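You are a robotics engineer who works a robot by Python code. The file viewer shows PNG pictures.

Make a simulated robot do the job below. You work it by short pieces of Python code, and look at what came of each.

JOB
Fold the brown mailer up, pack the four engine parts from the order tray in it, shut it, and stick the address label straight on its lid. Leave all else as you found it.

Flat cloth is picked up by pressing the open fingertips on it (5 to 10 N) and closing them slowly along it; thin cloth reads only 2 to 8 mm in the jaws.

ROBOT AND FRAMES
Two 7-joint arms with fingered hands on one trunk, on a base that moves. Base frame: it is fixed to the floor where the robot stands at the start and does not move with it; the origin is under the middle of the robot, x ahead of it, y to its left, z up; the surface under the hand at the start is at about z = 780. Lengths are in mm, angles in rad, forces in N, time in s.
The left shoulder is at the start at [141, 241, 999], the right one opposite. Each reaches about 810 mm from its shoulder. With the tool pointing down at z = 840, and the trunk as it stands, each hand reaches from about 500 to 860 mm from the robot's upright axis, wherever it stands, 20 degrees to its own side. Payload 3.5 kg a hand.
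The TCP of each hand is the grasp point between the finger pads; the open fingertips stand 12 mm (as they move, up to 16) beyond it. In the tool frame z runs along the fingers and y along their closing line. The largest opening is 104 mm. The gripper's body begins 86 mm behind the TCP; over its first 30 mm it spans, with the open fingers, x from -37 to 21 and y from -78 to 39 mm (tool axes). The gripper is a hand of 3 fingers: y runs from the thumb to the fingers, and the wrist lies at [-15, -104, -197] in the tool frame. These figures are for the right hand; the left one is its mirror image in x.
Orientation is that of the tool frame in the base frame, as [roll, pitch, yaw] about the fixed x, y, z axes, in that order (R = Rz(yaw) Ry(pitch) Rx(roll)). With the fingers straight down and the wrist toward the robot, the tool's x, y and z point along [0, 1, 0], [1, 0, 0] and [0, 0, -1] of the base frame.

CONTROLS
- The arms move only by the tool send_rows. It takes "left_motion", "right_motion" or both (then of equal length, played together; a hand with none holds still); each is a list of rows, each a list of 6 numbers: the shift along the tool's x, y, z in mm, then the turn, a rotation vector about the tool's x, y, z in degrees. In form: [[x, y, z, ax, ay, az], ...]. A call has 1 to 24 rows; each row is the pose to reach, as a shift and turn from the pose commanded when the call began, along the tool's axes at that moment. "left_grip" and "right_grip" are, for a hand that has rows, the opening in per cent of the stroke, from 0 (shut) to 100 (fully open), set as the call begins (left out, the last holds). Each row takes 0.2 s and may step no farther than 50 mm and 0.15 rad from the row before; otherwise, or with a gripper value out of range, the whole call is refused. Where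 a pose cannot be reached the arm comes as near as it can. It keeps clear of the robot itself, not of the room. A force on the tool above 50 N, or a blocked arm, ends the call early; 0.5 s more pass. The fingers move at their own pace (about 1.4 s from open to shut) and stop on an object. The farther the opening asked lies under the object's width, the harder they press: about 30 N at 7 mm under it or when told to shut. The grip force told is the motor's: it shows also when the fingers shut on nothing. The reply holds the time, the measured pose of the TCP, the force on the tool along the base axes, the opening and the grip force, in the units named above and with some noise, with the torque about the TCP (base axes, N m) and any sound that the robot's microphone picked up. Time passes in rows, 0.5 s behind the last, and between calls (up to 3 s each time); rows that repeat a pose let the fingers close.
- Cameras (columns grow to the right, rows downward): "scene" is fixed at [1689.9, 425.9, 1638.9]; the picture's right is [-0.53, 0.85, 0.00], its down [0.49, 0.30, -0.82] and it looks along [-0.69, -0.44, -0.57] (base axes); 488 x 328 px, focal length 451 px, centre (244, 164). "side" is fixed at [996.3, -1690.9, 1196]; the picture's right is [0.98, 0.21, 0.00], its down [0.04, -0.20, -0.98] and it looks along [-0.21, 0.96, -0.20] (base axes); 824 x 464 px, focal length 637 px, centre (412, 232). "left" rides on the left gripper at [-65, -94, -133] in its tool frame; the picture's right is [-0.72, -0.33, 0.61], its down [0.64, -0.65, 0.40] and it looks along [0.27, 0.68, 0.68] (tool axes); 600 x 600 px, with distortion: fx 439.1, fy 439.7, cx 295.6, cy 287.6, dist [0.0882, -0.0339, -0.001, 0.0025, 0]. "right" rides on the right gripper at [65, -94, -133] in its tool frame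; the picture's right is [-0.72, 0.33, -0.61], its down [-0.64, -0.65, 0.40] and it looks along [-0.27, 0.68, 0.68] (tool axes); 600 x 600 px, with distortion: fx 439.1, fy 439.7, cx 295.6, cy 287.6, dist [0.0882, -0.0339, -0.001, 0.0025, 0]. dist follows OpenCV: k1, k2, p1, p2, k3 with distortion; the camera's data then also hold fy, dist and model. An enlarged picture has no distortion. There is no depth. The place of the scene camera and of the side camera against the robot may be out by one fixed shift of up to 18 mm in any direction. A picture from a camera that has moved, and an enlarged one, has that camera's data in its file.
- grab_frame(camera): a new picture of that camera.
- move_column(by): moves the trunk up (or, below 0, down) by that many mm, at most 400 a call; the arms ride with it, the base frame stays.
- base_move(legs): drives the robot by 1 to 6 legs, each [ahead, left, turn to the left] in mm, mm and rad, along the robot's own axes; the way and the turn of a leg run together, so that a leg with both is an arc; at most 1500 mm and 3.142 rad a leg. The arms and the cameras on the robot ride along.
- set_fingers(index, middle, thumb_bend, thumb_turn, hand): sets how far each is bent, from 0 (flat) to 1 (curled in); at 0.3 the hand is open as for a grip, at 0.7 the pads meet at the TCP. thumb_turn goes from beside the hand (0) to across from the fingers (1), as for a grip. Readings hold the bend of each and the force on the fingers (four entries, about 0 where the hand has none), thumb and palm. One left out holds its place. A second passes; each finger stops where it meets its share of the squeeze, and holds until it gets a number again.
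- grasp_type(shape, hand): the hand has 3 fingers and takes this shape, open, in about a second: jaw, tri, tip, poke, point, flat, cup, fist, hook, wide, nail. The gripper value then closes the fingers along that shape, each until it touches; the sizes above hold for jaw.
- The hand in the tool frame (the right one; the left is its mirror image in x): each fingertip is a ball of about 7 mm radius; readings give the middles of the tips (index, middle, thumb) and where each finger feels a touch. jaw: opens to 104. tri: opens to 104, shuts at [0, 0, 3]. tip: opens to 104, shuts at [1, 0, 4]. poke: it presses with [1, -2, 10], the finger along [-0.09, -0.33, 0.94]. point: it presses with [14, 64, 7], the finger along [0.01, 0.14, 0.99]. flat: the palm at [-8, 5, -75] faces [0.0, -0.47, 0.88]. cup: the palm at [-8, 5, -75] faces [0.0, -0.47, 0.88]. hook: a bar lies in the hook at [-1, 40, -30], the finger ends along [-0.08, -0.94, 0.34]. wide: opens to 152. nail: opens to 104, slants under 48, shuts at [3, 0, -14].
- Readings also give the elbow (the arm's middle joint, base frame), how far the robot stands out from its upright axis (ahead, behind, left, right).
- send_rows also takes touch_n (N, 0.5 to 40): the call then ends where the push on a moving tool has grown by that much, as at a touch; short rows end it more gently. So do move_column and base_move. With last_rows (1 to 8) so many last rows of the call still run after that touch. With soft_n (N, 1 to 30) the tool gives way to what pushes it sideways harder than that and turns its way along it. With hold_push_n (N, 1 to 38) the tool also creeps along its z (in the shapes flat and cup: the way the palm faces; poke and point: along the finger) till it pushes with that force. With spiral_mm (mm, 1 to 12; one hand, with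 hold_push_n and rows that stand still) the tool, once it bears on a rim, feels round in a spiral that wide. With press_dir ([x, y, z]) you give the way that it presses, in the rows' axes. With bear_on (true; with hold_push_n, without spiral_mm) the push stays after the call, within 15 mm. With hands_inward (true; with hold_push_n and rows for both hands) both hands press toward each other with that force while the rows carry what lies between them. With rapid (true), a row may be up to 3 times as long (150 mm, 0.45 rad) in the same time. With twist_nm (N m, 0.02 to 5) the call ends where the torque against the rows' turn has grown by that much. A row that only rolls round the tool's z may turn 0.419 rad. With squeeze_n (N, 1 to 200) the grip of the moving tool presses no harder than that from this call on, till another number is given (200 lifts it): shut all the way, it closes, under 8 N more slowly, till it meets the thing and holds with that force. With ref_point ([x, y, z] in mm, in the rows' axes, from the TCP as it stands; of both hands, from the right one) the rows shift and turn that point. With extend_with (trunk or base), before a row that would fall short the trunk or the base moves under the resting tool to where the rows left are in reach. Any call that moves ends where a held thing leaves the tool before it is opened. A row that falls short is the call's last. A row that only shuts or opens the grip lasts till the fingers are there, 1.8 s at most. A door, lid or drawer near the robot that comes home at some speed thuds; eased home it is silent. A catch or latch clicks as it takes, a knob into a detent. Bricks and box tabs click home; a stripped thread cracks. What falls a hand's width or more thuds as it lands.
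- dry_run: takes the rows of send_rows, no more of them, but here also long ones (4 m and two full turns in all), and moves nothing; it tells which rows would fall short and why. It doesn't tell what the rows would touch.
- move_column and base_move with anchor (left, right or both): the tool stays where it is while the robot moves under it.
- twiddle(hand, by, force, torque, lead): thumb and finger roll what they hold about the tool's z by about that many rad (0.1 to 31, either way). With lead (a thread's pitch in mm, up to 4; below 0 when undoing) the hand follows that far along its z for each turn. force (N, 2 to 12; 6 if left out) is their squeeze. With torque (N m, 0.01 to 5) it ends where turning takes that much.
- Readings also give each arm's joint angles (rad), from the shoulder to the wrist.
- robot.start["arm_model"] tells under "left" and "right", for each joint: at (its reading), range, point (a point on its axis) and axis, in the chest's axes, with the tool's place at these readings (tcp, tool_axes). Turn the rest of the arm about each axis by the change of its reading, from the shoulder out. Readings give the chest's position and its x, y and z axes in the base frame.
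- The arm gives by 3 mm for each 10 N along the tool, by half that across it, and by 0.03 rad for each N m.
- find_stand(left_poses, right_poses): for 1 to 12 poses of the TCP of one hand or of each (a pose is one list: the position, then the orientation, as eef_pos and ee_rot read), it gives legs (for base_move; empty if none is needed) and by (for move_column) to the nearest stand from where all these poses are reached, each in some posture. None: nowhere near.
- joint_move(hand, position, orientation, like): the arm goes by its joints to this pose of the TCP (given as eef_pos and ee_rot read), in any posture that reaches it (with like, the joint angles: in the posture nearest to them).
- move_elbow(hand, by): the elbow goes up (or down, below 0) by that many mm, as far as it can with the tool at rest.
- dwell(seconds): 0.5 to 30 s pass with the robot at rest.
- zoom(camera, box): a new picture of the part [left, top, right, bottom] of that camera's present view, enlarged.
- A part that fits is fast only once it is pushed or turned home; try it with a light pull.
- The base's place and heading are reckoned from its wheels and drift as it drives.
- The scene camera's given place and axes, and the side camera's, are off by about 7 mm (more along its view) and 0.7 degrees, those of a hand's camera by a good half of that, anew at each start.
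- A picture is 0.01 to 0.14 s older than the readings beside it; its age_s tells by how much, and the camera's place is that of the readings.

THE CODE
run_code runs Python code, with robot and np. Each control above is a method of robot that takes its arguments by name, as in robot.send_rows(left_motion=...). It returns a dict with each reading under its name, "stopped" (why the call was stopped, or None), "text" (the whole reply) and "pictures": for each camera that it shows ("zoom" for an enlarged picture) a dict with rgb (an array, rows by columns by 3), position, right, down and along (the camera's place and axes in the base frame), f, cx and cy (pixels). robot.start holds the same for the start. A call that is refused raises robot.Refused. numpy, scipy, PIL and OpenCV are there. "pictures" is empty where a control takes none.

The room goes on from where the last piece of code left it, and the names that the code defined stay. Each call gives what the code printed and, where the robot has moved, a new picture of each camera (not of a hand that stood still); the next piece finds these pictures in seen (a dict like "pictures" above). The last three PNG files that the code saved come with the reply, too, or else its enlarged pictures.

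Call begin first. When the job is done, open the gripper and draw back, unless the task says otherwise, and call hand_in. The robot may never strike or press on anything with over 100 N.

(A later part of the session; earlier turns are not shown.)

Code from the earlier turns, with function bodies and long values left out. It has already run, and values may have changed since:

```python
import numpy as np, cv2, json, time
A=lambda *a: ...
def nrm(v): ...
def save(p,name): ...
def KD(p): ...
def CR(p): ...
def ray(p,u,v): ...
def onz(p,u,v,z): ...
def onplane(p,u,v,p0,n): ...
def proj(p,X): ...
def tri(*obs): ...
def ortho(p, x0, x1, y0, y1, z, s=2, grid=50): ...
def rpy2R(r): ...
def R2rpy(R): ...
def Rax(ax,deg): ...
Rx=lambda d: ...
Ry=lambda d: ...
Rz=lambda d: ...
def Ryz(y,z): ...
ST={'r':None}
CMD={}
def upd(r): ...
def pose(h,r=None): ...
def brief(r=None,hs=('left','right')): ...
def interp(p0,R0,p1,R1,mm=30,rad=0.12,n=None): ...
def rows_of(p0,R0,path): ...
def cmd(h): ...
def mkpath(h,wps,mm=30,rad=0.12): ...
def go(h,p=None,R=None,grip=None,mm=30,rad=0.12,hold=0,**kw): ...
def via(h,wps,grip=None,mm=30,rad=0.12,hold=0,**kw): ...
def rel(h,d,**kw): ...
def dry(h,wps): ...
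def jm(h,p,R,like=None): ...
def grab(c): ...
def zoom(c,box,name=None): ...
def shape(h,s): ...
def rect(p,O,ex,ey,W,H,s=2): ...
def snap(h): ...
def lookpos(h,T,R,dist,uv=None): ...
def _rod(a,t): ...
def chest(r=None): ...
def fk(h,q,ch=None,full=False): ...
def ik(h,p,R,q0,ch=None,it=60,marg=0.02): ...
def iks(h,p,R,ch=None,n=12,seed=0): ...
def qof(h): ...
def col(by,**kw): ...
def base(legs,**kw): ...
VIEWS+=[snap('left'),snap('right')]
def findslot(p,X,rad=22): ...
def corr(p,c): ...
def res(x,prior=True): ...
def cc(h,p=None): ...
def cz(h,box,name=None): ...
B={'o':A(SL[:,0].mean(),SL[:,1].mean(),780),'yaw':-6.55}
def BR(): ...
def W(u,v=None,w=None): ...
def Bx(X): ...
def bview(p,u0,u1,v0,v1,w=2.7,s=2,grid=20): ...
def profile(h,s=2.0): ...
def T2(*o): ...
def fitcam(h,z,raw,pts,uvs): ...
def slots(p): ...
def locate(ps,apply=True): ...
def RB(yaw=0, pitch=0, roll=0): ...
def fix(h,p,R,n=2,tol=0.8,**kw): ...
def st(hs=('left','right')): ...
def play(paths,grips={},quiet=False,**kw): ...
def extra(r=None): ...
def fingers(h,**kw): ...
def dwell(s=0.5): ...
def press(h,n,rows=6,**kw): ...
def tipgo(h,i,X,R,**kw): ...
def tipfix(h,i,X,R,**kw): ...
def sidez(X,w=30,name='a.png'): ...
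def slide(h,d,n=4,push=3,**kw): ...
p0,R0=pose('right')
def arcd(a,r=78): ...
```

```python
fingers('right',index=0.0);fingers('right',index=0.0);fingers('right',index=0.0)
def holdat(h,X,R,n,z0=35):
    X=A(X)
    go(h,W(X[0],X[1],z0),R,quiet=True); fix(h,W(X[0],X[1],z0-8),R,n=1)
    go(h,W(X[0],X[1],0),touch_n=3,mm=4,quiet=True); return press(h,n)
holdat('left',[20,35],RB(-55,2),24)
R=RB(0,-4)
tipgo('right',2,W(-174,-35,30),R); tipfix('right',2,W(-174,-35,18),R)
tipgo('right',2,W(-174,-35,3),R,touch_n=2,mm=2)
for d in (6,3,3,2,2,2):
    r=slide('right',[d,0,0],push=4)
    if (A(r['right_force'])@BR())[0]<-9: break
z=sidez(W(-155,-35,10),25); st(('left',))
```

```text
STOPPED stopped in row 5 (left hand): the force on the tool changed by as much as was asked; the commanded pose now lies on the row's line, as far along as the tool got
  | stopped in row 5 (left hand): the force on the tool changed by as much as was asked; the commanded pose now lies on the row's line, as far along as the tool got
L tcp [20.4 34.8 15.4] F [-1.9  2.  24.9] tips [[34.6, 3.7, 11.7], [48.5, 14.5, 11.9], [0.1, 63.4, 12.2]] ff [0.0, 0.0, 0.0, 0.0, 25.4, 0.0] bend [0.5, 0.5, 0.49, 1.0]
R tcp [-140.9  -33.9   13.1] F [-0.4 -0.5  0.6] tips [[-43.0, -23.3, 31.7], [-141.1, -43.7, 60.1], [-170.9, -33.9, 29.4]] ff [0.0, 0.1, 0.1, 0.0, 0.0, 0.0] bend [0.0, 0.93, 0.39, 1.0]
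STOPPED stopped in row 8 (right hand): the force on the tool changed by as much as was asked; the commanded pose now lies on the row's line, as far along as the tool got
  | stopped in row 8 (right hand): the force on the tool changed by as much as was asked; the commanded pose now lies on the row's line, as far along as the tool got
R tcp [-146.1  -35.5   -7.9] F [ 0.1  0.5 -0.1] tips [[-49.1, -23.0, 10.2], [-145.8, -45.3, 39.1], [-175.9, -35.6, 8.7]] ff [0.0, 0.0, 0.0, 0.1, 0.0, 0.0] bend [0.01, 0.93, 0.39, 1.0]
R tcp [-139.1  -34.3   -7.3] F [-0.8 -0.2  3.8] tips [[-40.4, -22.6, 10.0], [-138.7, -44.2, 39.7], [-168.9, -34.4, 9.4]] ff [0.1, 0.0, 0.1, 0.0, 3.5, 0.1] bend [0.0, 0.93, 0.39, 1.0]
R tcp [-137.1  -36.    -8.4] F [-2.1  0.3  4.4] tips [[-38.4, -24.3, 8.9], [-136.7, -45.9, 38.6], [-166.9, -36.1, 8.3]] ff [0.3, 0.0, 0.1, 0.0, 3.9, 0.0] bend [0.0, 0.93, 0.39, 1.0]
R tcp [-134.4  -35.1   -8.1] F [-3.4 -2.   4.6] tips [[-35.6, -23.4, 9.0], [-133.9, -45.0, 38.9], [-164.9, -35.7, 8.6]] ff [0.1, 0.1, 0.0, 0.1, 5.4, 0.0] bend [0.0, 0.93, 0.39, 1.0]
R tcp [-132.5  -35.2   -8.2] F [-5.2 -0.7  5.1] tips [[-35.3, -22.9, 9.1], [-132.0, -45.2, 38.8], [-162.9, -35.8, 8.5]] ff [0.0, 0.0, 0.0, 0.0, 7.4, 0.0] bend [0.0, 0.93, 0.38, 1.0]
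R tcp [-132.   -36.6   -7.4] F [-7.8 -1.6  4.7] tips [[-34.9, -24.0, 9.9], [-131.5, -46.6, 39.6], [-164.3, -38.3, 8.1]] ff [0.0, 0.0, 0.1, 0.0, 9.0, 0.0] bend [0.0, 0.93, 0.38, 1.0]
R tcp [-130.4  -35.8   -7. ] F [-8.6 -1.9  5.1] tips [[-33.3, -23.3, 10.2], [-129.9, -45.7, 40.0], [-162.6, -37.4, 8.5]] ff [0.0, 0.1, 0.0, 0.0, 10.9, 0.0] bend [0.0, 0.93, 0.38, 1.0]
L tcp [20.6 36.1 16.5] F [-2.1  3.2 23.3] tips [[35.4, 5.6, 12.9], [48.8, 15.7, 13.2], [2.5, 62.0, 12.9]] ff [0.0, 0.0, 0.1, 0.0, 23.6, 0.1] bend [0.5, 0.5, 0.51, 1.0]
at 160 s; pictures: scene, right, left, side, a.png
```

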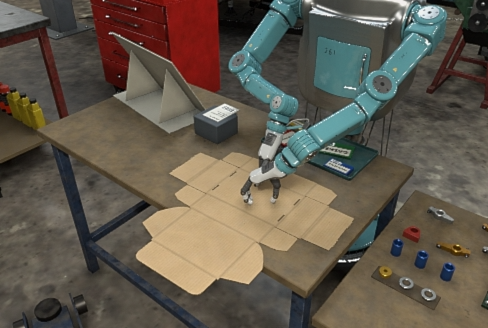

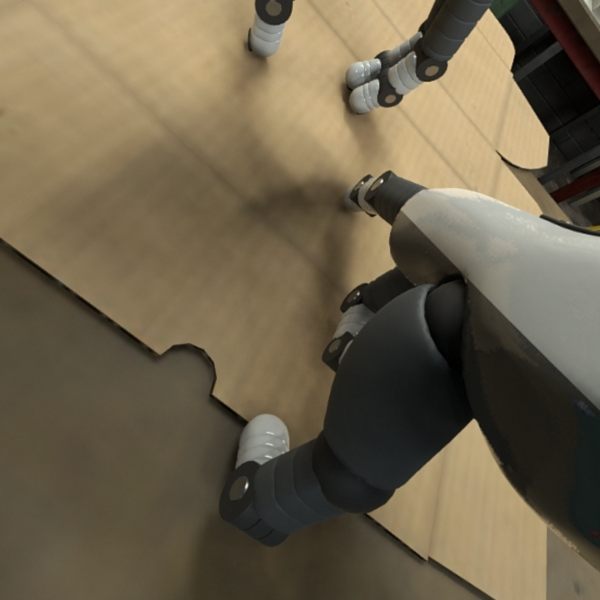

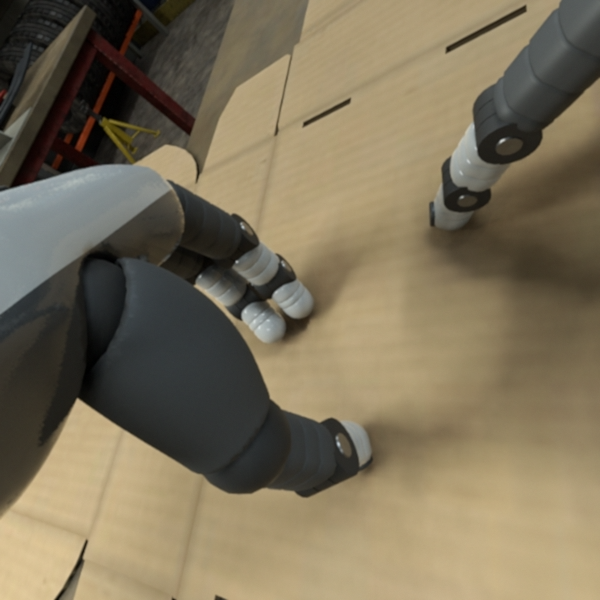

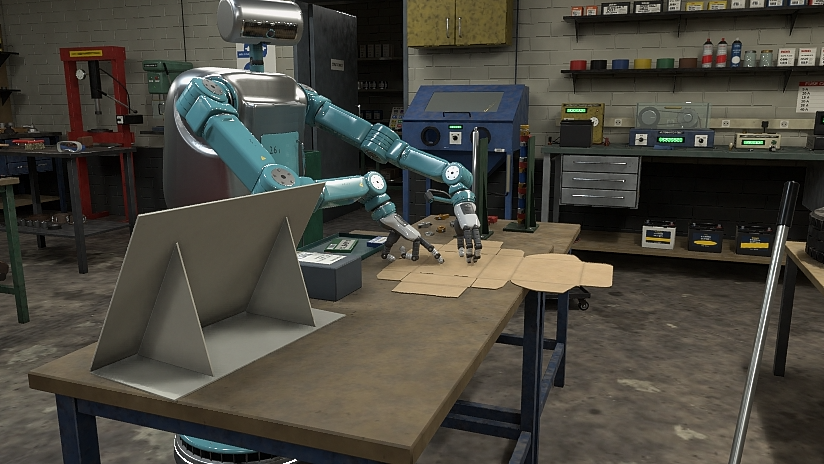

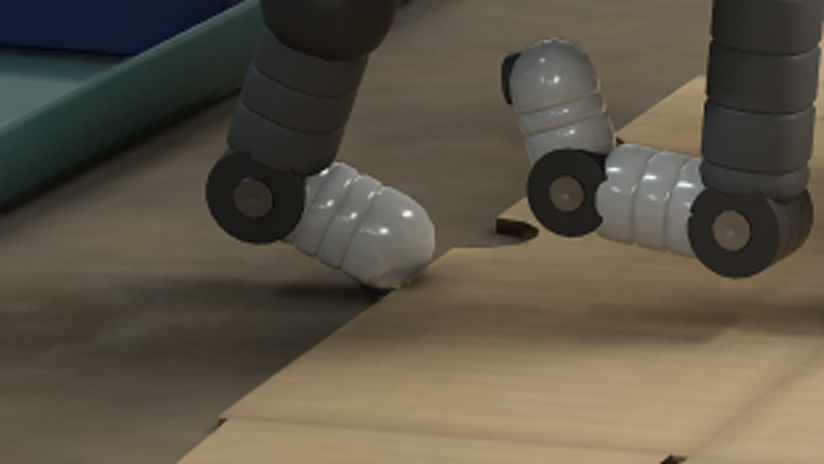

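```python
def step(h,d,n=3,hold=2,quiet=False,**kw):
    p,R=pose(h); dv=R.T@(BR()@A(d))
    rows=[list(map(float,np.r_[dv*min(1,(i+1)/n),0,0,0])) for i in range(n+hold)]
    r=upd(robot.send_rows(**{h+'_motion':rows},**kw)); CMD.pop(h,None); extra(r)
    if not quiet: st((h,))
    return r
ims=[]
for d in ([0.3,0,3],[0.5,0,3],[0.7,0,3],[1,0,4]):
    r=step('right',d); ims.append(np.array(sidez(W(-155,-35,10),25)['rgb']))
save(np.vstack([np.hstack(ims[:2]),np.hstack(ims[2:])]),'a.png')
```

```text
R tcp [-128.6  -36.4   -6.4] F [-7.2 -1.7  1. ] tips [[-31.5, -23.9, 11.0], [-128.2, -46.3, 40.6], [-160.0, -36.7, 9.4]] ff [0.0, 0.0, 0.0, 0.0, 7.9, 0.0] bend [0.0, 0.93, 0.38, 1.0]
R tcp [-128.3  -36.1   -4.2] F [-5.7 -1.6 -1. ] tips [[-31.1, -23.6, 13.2], [-127.8, -46.0, 42.8], [-160.3, -35.7, 12.1]] ff [0.0, 0.1, 0.0, 0.1, 6.2, 0.0] bend [0.0, 0.93, 0.38, 1.0]
R tcp [-128.3  -36.1   -1.2] F [-5.6 -1.1 -1.2] tips [[-31.1, -23.6, 16.2], [-127.8, -46.0, 45.8], [-160.3, -35.7, 15.1]] ff [0.0, 0.0, 0.1, 0.0, 6.6, 0.0] bend [0.0, 0.93, 0.38, 1.0]
R tcp [-128.3  -36.3    2.5] F [-7.9  0.2 -1. ] tips [[-31.2, -23.8, 19.8], [-127.9, -46.1, 49.5], [-160.8, -35.8, 18.0]] ff [0.1, 0.0, 0.0, 0.1, 7.4, 0.1] bend [0.0, 0.93, 0.38, 1.0]
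at 165 s; pictures: scene, right, side, a.png
```

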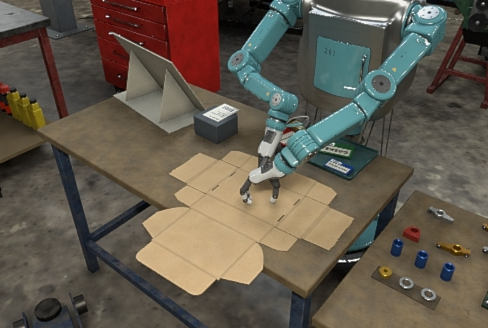

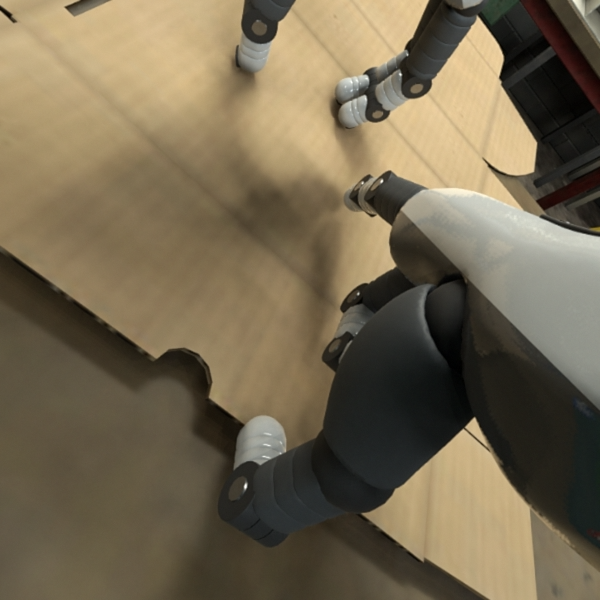

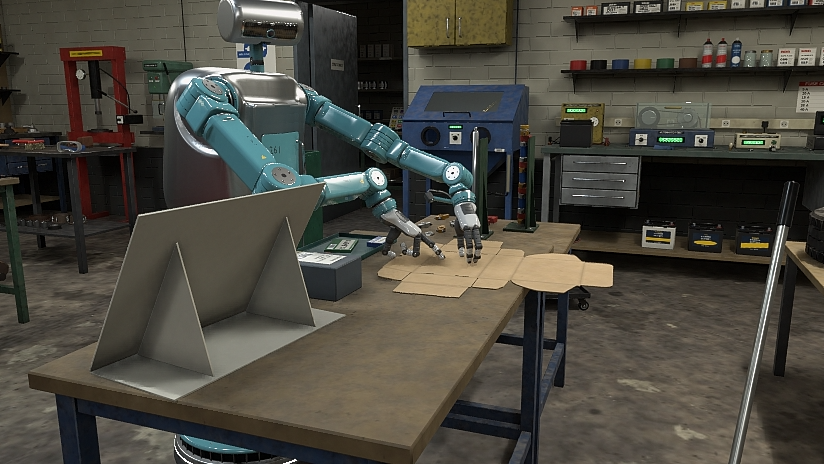

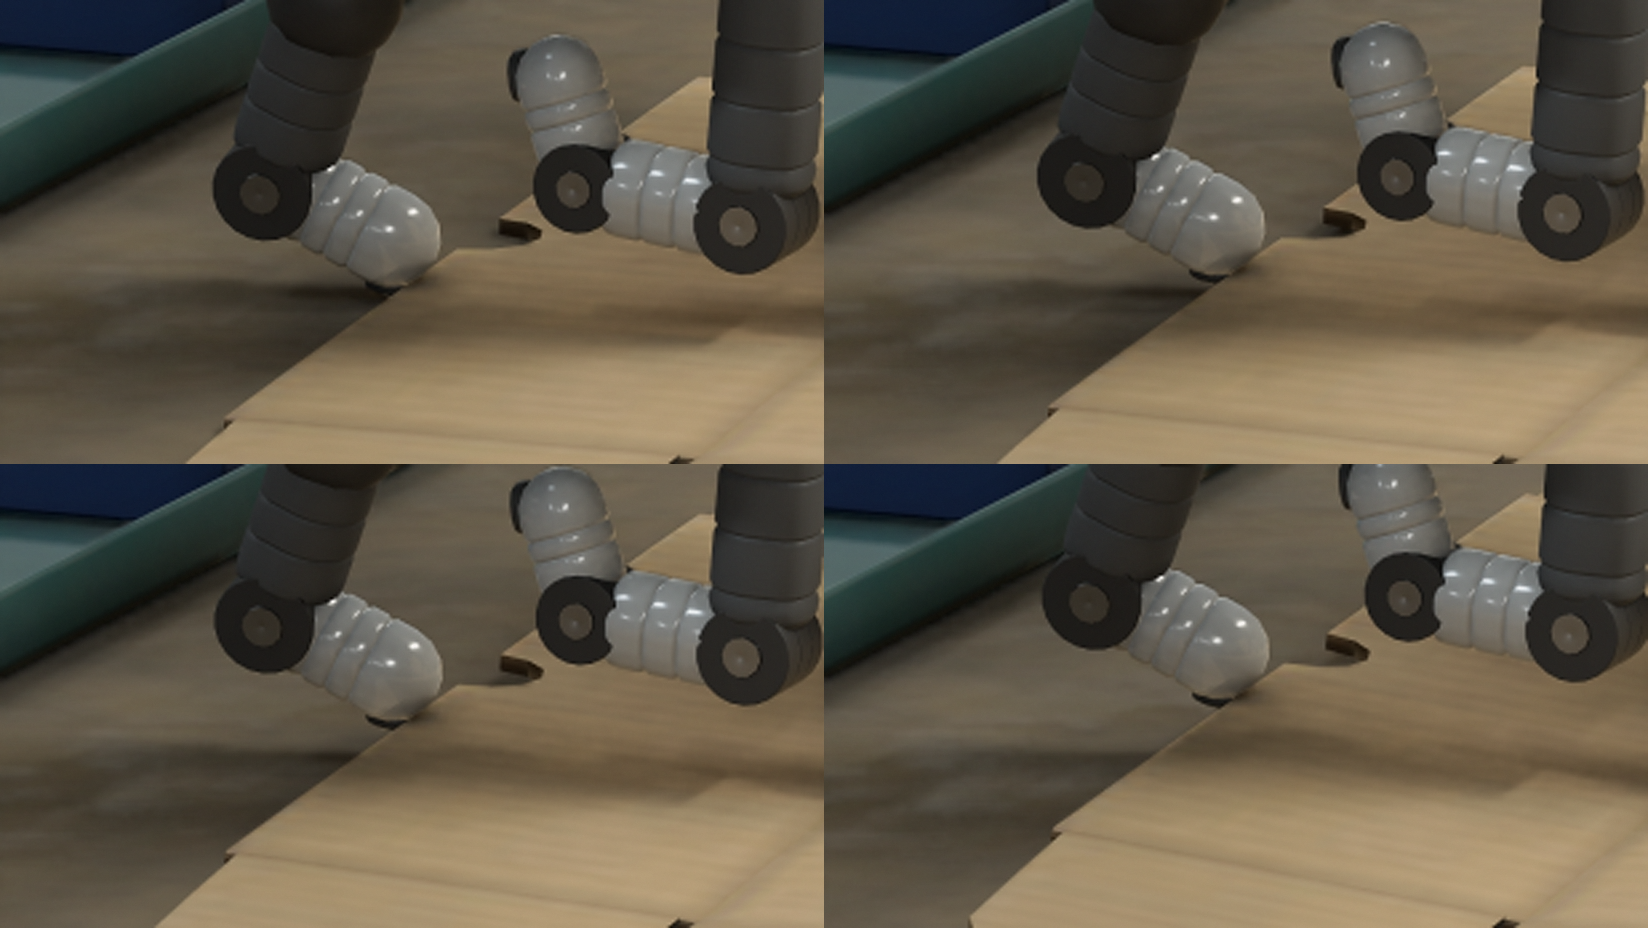

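```python
def Fb(h): return A(ST['r'][h+'_force'])@BR()
def tipB(h,i):
    p,R=pose(h); return Bx(p+R@A(ST['r'][h+'_fingertips'][i]))
th=7.0; ims=[]
while th<40:
    F=Fb('right'); rad=A(-np.cos(np.radians(th)),0,np.sin(np.radians(th))); tan=A(np.sin(np.radians(th)),0,np.cos(np.radians(th)))
    fr=F@rad; ft=-F@tan
    d=arcd(th+5.5)-arcd(th); d=d@BR()-rad*np.clip((6-fr)*0.25,-1,1)
    print(round(th),'radial',round(fr,1),'tang',round(ft,1),tipB('right',2))
    if fr<1.5: break
    step('right',d,quiet=True); th+=5.5
print(Fb('right'),tipB('right',2))
z=sidez(W(-130,-35,30),45)
```

```text
7 radial 7.7 tang 2.0 [-160.8  -35.8   18. ]
12 radial 0.9 tang -1.0 [-152.   -33.3   28.7]
[-0.6  0.   1.2] [-152.   -33.3   28.7]
at 166 s; pictures: scene, right, side, a.png
```

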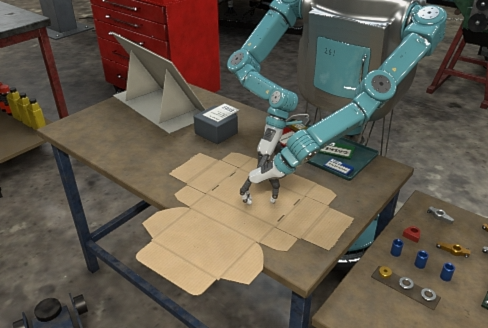

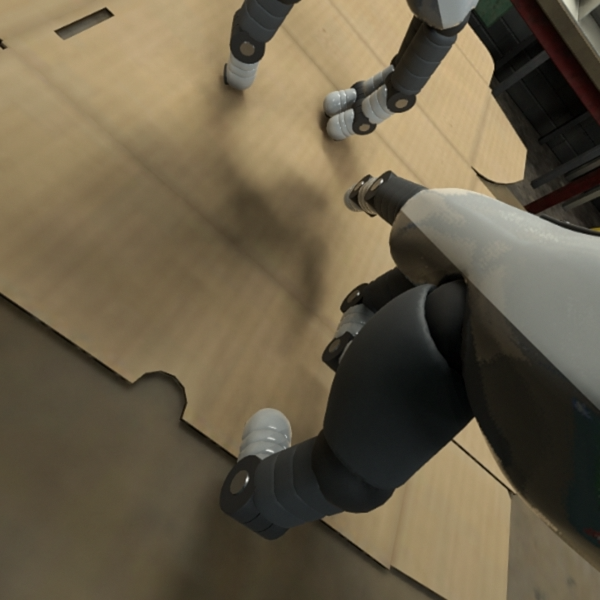

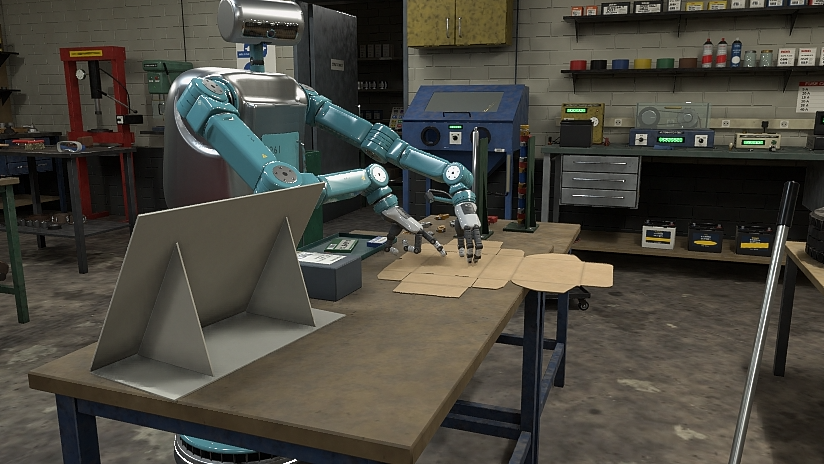

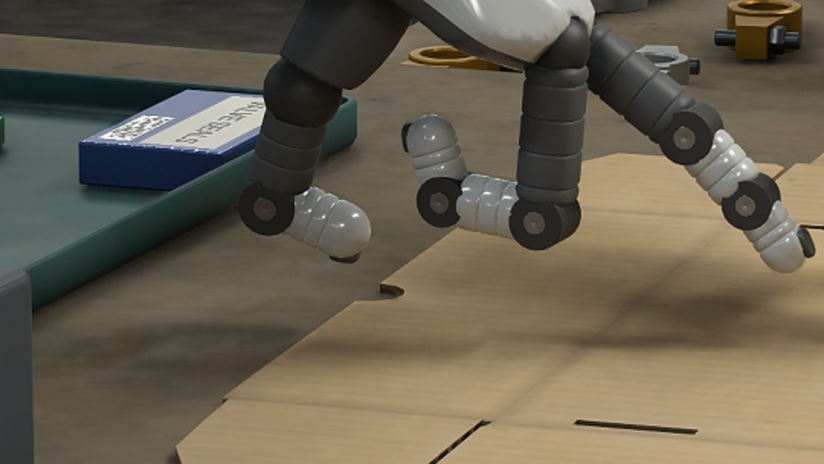

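```python
step('right',[-25,0,40],quiet=True)
shape('right','nail')
ims=[]
for g in (48,54,60,68):
    go('right',grip=g,hold=8,quiet=True); print(g,ST['r']['right_fingertips'],ST['r']['right_bend'])
    ims.append(np.array(sidez(pose('right')[0]+A(0,0,15),32)['rgb']))
save(np.vstack([np.hstack(ims[:2]),np.hstack(ims[2:])]),'a.png')
```

```text
48 [[-0.1, 31.8, -12.0], [-8.7, -4.6, -46.9], [-0.2, -31.7, -13.5]] [0.58, 0.93, 0.38, 1.0]
54 [[-0.7, 35.0, -7.7], [-8.7, -4.6, -46.9], [1.1, -36.1, -7.3]] [0.53, 0.93, 0.38, 1.0]
60 [[0.0, 37.8, -2.8], [-8.7, -4.6, -46.9], [1.5, -39.6, -3.8]] [0.49, 0.93, 0.38, 1.0]
68 [[-0.8, 42.6, 2.8], [-8.7, -4.6, -46.9], [-0.1, -44.6, 1.5]] [0.43, 0.93, 0.44, 1.0]
at 178 s; pictures: scene, right, side, a.png
```

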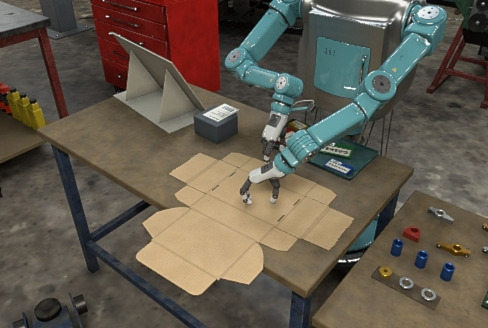

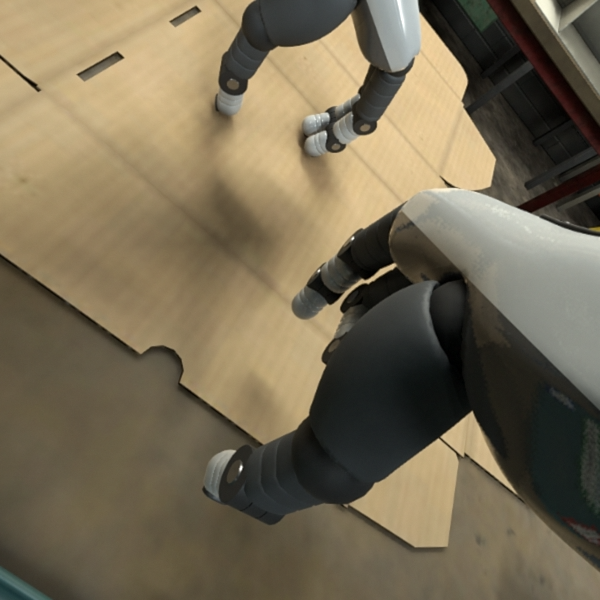

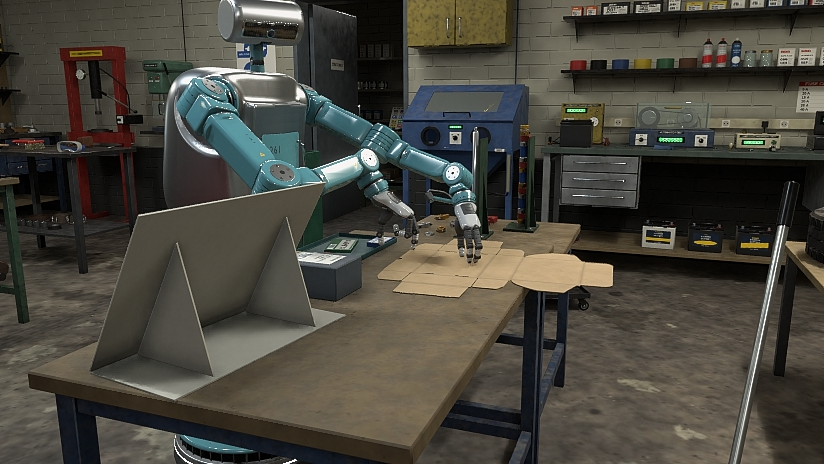

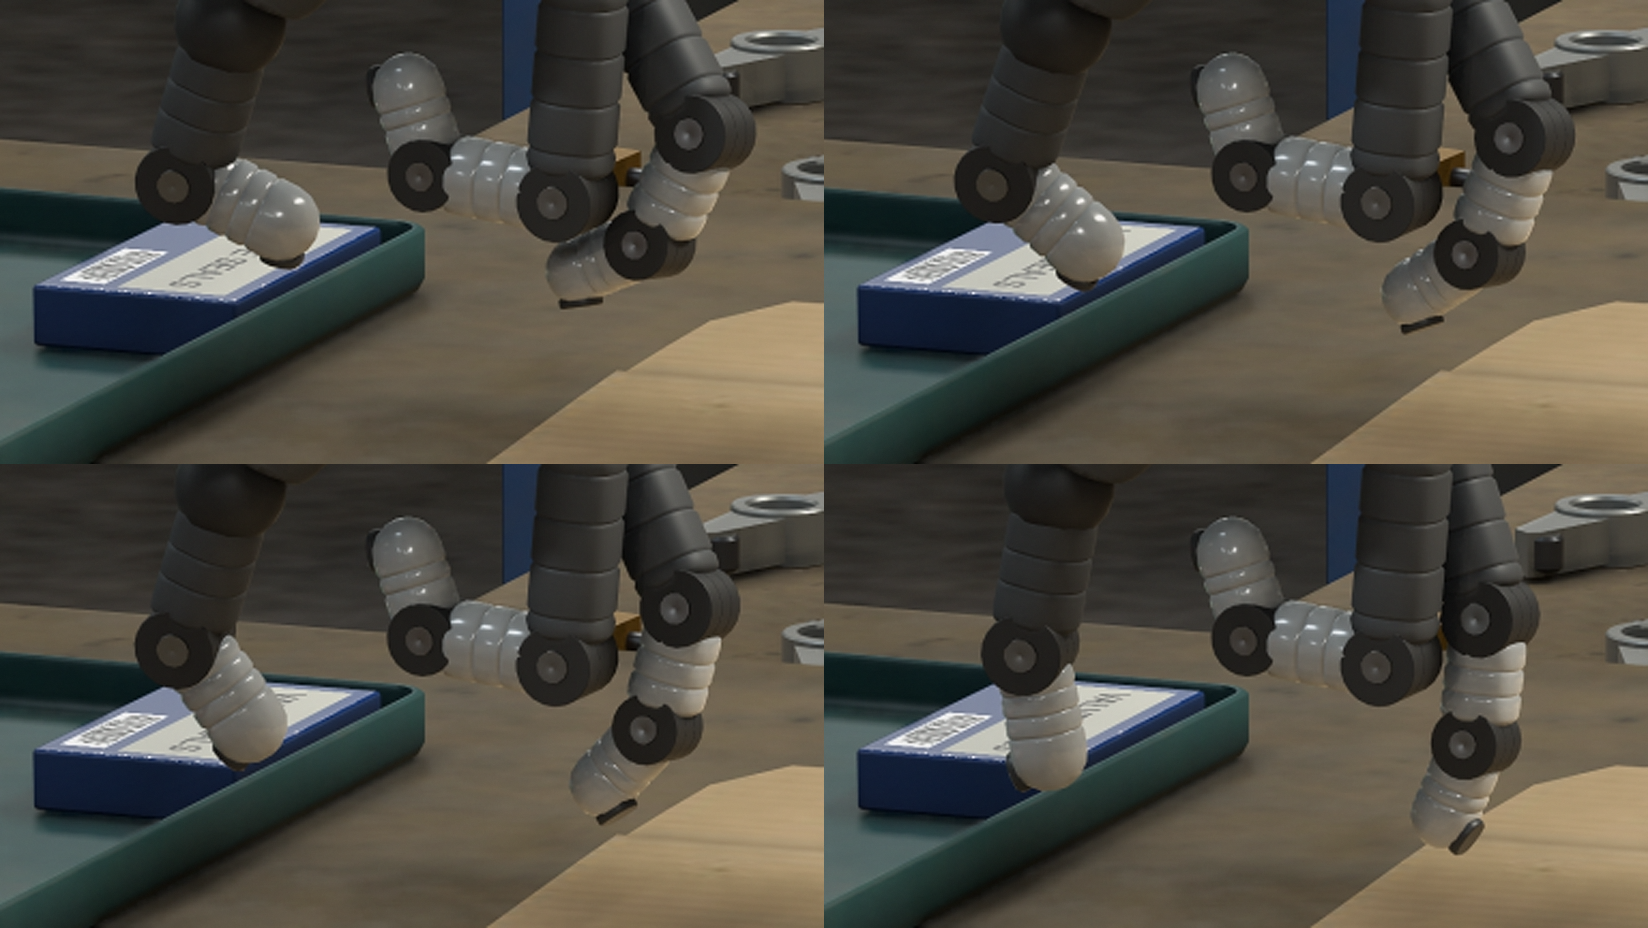

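```python
go('right',grip=54,hold=8,quiet=True)
for i in range(3): fingers('right',index=0.0)
press('left',30)
R=RB(0,2)
tipgo('right',2,W(-172,-35,30),R,quiet=True); tipfix('right',2,W(-172,-35,18),R)
tipgo('right',2,W(-172,-35,3),R,touch_n=2,mm=2)
for d in (6,3,3,2,2,2,2):
    r=slide('right',[d,0,0],push=3)
    if Fb('right')[0]<-11: break
z=sidez(W(-155,-35,10),25,'a.png')
def relpath(h,ds,**kw):
    p,R=pose(h)
    rows=[list(map(float,np.r_[R.T@(BR()@A(d)),0,0,0])) for d in ds]
    r=upd(robot.send_rows(**{h+'_motion':rows},**kw)); CMD.pop(h,None); extra(r); st((h,)); return r
def arcb(a,r=78): return A(r*(1-np.cos(np.radians(a))),0,r*np.sin(np.radians(a)))
relpath('right',[A(0,0,1.2)+arcb(a) for a in (0,2,5,9,13,17,21,25)])
z=sidez(W(-140,-35,25),35,'b.png')
```

```text
L tcp [23.  31.9 14.2] F [ 0.4  0.2 30.7] tips [[37.7, 1.4, 10.5], [51.1, 11.4, 10.9], [2.3, 60.4, 11.3]] ff [0.1, 0.0, 0.1, 0.0, 30.4, 0.0] bend [0.5, 0.5, 0.49, 1.0]
STOPPED stopped in row 7 (right hand): the force on the tool changed by as much as was asked; the commanded pose now lies on the row's line, as far along as the tool got
  | stopped in row 7 (right hand): the force on the tool changed by as much as was asked; the commanded pose now lies on the row's line, as far along as the tool got
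R tcp [-137.9  -34.7    2.1] F [-0.3  0.3  0.2] tips [[-42.5, -22.4, 29.3], [-143.9, -43.2, 48.9], [-174.0, -34.4, 9.8]] ff [0.1, 0.0, 0.1, 0.0, 0.3, 0.1] bend [0.0, 0.93, 0.38, 0.99]
R tcp [-130.2  -34.3    1.1] F [-1.1  0.3  3.8] tips [[-34.7, -22.2, 28.1], [-136.1, -43.0, 47.8], [-167.7, -35.3, 9.2]] ff [0.0, 0.1, 0.0, 0.0, 3.1, 0.0] bend [0.0, 0.93, 0.38, 0.99]
R tcp [-128.3  -35.8    1.2] F [-1.   0.3  1.6] tips [[-32.9, -23.6, 28.2], [-134.3, -44.4, 48.0], [-165.8, -36.8, 9.3]] ff [0.1, 0.0, 0.0, 0.1, 2.3, 0.1] bend [0.0, 0.93, 0.38, 0.99]
R tcp [-126.4  -35.4    1.2] F [-1.8  1.2  2.4] tips [[-30.9, -23.2, 28.0], [-132.3, -44.0, 48.0], [-164.0, -36.4, 9.4]] ff [0.1, 0.0, 0.0, 0.1, 2.3, 0.1] bend [0.0, 0.93, 0.38, 0.99]
R tcp [-124.6  -34.7    0.5] F [-1.4  0.5  2.1] tips [[-29.1, -22.5, 27.3], [-130.5, -43.3, 47.3], [-162.3, -35.0, 8.1]] ff [0.0, 0.1, 0.0, 0.1, 2.9, 0.0] bend [0.0, 0.93, 0.38, 0.99]
R tcp [-121.6  -34.2    1.1] F [-2.6 -0.3  4.6] tips [[-26.2, -21.9, 28.0], [-127.5, -42.7, 47.9], [-161.0, -35.6, 8.8]] ff [0.1, 0.1, 0.0, 0.0, 5.4, 0.0] bend [0.0, 0.93, 0.38, 0.99]
R tcp [-120.1  -35.     0.9] F [-4.5 -0.5  3.1] tips [[-24.7, -22.7, 27.8], [-126.0, -43.6, 47.7], [-160.8, -36.3, 7.8]] ff [0.0, 0.0, 0.0, 0.1, 5.5, 0.0] bend [0.0, 0.93, 0.38, 0.99]
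R tcp [-119.   -34.3    2. ] F [-6.6 -0.8  3.6] tips [[-23.5, -22.0, 28.8], [-124.9, -42.9, 48.8], [-159.9, -36.2, 10.1]] ff [0.0, 0.0, 0.0, 0.0, 7.2, 0.0] bend [0.0, 0.93, 0.38, 0.99]
R tcp [-110.   -35.    36.2] F [-0.1 -0.   0.2] tips [[-14.6, -22.8, 63.4], [-116.0, -43.5, 83.0], [-145.7, -34.6, 44.1]] ff [0.0, 0.1, 0.1, 0.0, 0.1, 0.0] bend [0.0, 0.93, 0.38, 0.99]
at 201 s; pictures: scene, right, side, a.png, b.png
```

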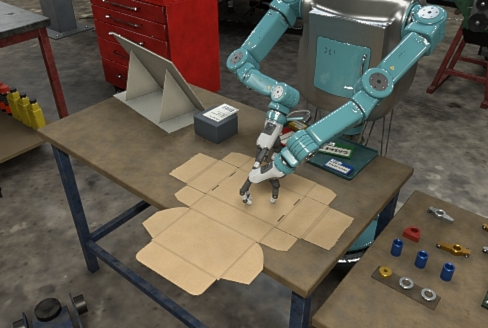

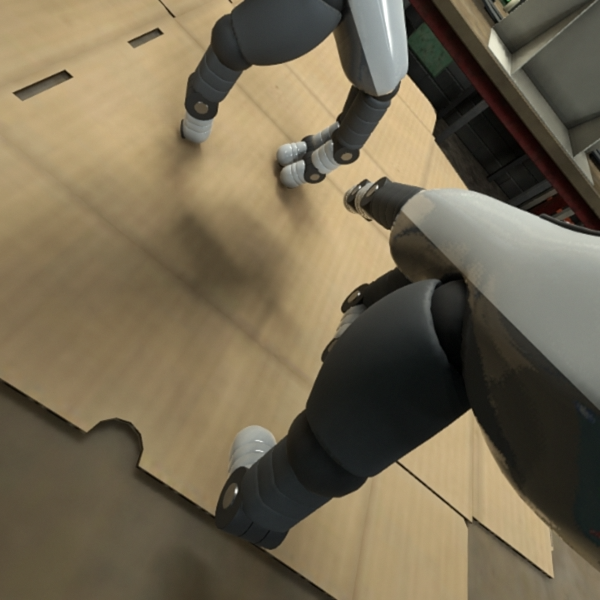

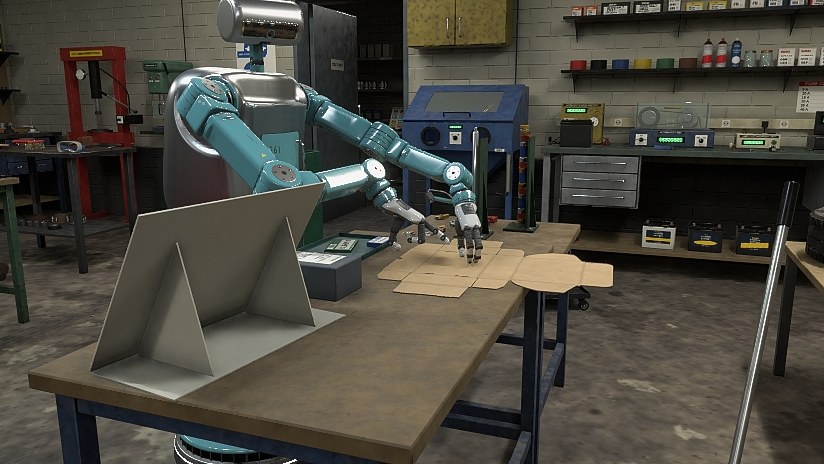

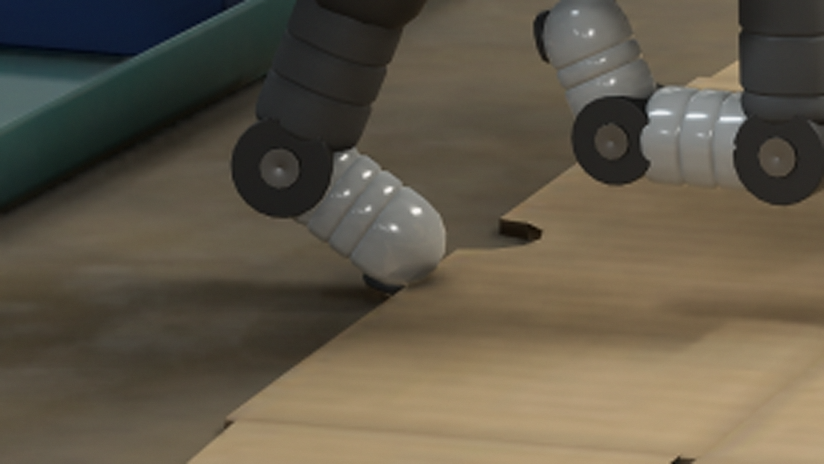

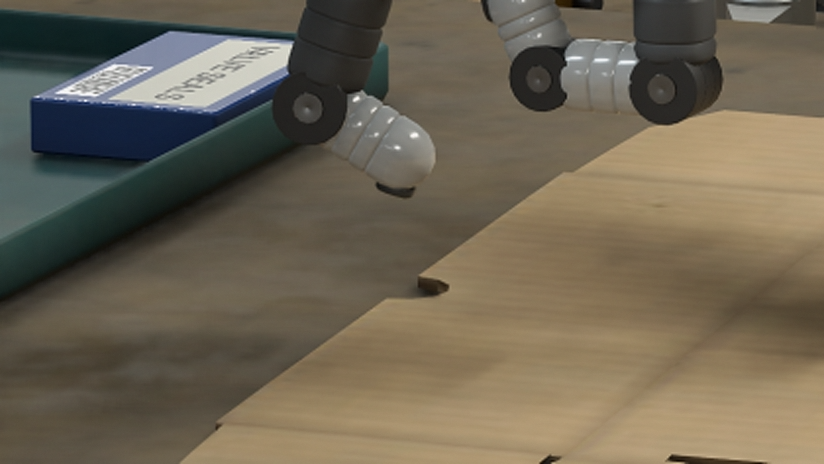

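```python
step('right',[-30,-60,90],n=4,quiet=True)
step('left',[0,0,70],n=3,quiet=True,left_grip=100,hold=5)
locate([cc('left'),cc('right')])
# second table: height and things
a=cc('left',VIEWS[0]); 
sc=cz('scene',[300,160,488,328],'a.png'); sd=cz('side',[380,190,600,314],'b.png')
```

```text
[(2, [48.7, -121.2]), (3, [-38.6, -122.4]), (2, [49.0, -120.0]), (3, [-38.1, -120.7])]
blank [765.63, -83.54, -5.34] rms 0.54
at 204 s; pictures: scene, right, left, side, a.png, b.png
```

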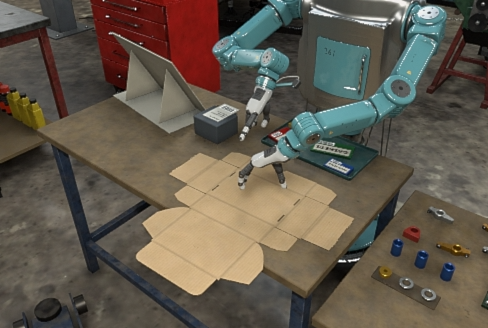

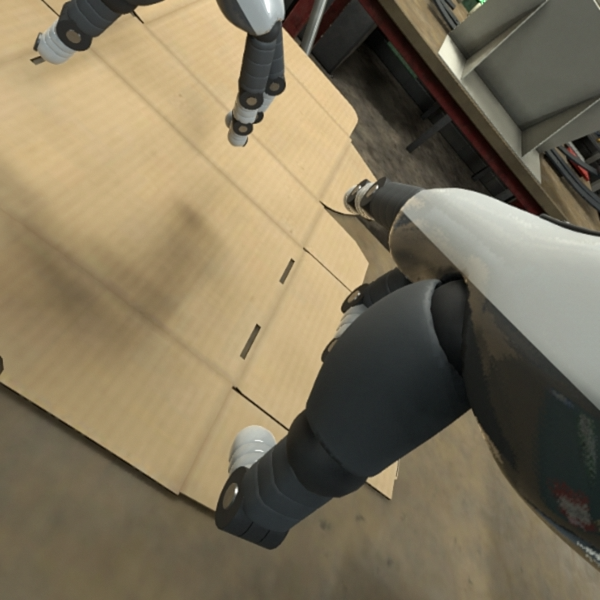

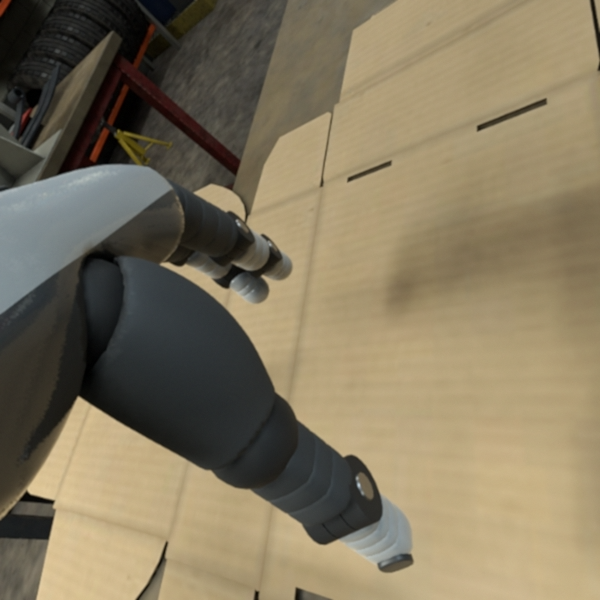

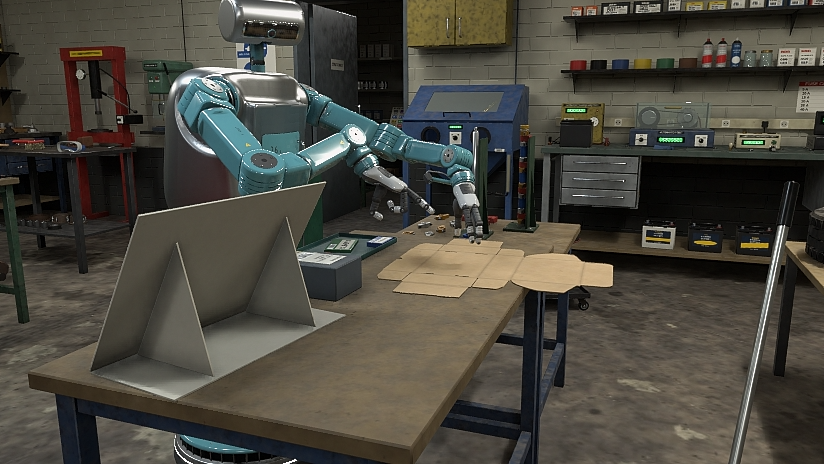

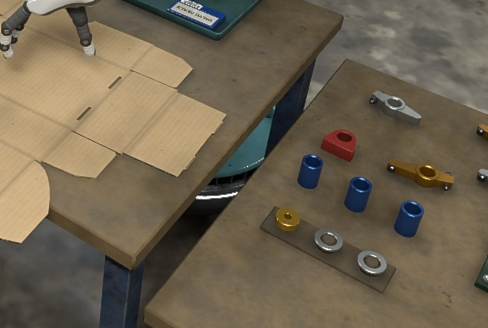

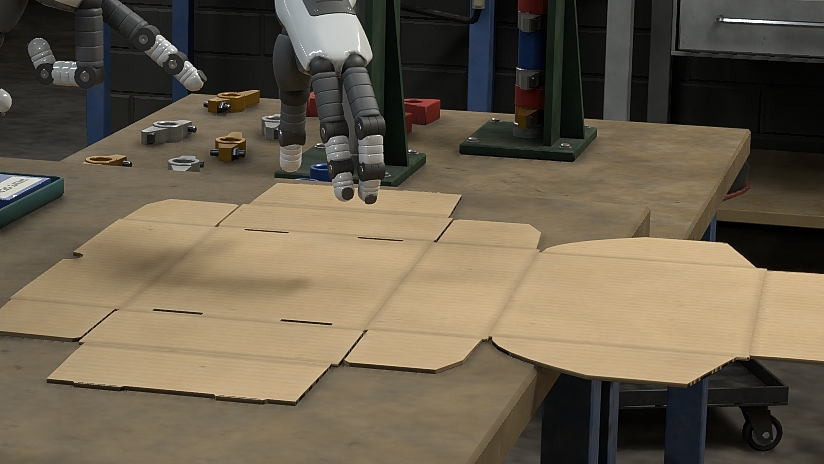

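```python
print('blue1 top'); T2((sc,311,161),(a,236,527))
print('blue2 top'); T2((sc,359,184),(a,196,563))
print('red'); T2((sc,344,137),(a,318,592))
print('ring'); T2((sc,328,238),(a,199,478))
for uv in[(345,17),(133,258)]: print('table corner',onz(sc,*uv,780),Bx(onz(sc,*uv,780)))
for uv in[(347,60),(145,310)]: print('2nd corner',onz(sc,*uv,700),Bx(onz(sc,*uv,700)))
print(Bx(onz(sc,219,33,800)))
```

```text
blue1 top
[702.8 363.1 761.7] [-104.1  438.8  -18.3] [24.8, 24.8]
blue2 top
[709.5 429.7 759.7] [-103.7  505.8  -20.3] [23.8, 23.8]
red
[607.9 363.7 721.6] [-198.6  430.6  -58.4] [5.4, 5.4]
ring
[806.3 416.3 733.7] [ -6.1 501.5 -46.3] [21.5, 21.5]
table corner [375.1 301.2 780. ] [-424.6  346.7    0. ]
table corner [1020.5  205.7  780. ] [226.9 311.7   0. ]
2nd corner [380.4 322.8 700. ] [-421.4  368.7  -80. ]
2nd corner [1024.1  230.5  700. ] [228.1 336.7 -80. ]
[-231.2  204.7   20. ]
at 204 s; pictures: none, as the robot has not moved
```

```python
T2((sc,359,184),(a,236,527));T2((sc,411,210),(a,196,563));T2((sc,371,262),(a,199,478))
print(onz(sc,311,161,750),Bx(onz(sc,311,161,750)))
R=RB(-45,2)
holdat('left',[0,10],R,8)
p0=pose('left')[0]
# slide left and a little toward the robot, turning back by 2 degrees
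p,Rr=pose('left'); d=BR()@A(-12,68,0)
path=interp(p,Rr,p+d,Rz(-2)@Rr,n=10); path+=[path[-1]]*2
r=upd(robot.send_rows(left_motion=rows_of(p,Rr,path),hold_push_n=8)); CMD.clear(); extra(r); st()
step('left',[0,0,90],quiet=True)
B['o']=B['o']+d; B['yaw']-=2
locate([cc('left'),cc('right')])
save(bview(cc('scene'),-260,420,-340,380,s=1.3,grid=40),'a.png')
```

```text
[711.2 409.8 739.6] [-100.1  486.1  -40.4] [1.5, 1.5]
[720.2 481.8 736.5] [-97.9 558.6 -43.5] [1.1, 1.1]
[817.8 456.  716.5] [  1.7 542.1 -63.5] [0.5, 0.5]
[710.9 342.5 750. ] [-94.1 419.1 -30. ]
STOPPED stopped in row 6 (left hand): the force on the tool changed by as much as was asked; the commanded pose now lies on the row's line, as far along as the tool got
  | stopped in row 6 (left hand): the force on the tool changed by as much as was asked; the commanded pose now lies on the row's line, as far along as the tool got
L tcp [ 1.7  9.1 11.7] F [-2.4  0.6  8.2] tips [[39.0, -36.3, 11.1], [51.4, -24.9, 9.9], [-41.0, 51.0, 8.0]] ff [0.0, 2.5, 0.0, 0.0, 5.2, 0.0] bend [0.31, 0.3, 0.33, 0.97]
L tcp [-8.3 74.4 12.4] F [-0.4 -3.4  9.2] tips [[27.6, 27.8, 11.8], [40.5, 37.3, 10.7], [-48.8, 118.6, 9.2]] ff [0.0, 3.3, 0.0, 0.0, 6.1, 0.0] bend [0.31, 0.3, 0.3, 0.94]
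R tcp [-142.2  -92.7  122.9] F [-0.2  0.4 -1.4] tips [[-46.7, -81.6, 150.0], [-148.3, -101.2, 169.7], [-178.0, -91.9, 130.8]] ff [0.0, 0.1, 0.0, 0.0, 0.0, 0.0] bend [0.0, 0.93, 0.38, 0.99]
[]
too few
at 213 s; pictures: scene, left, side, a.png
```

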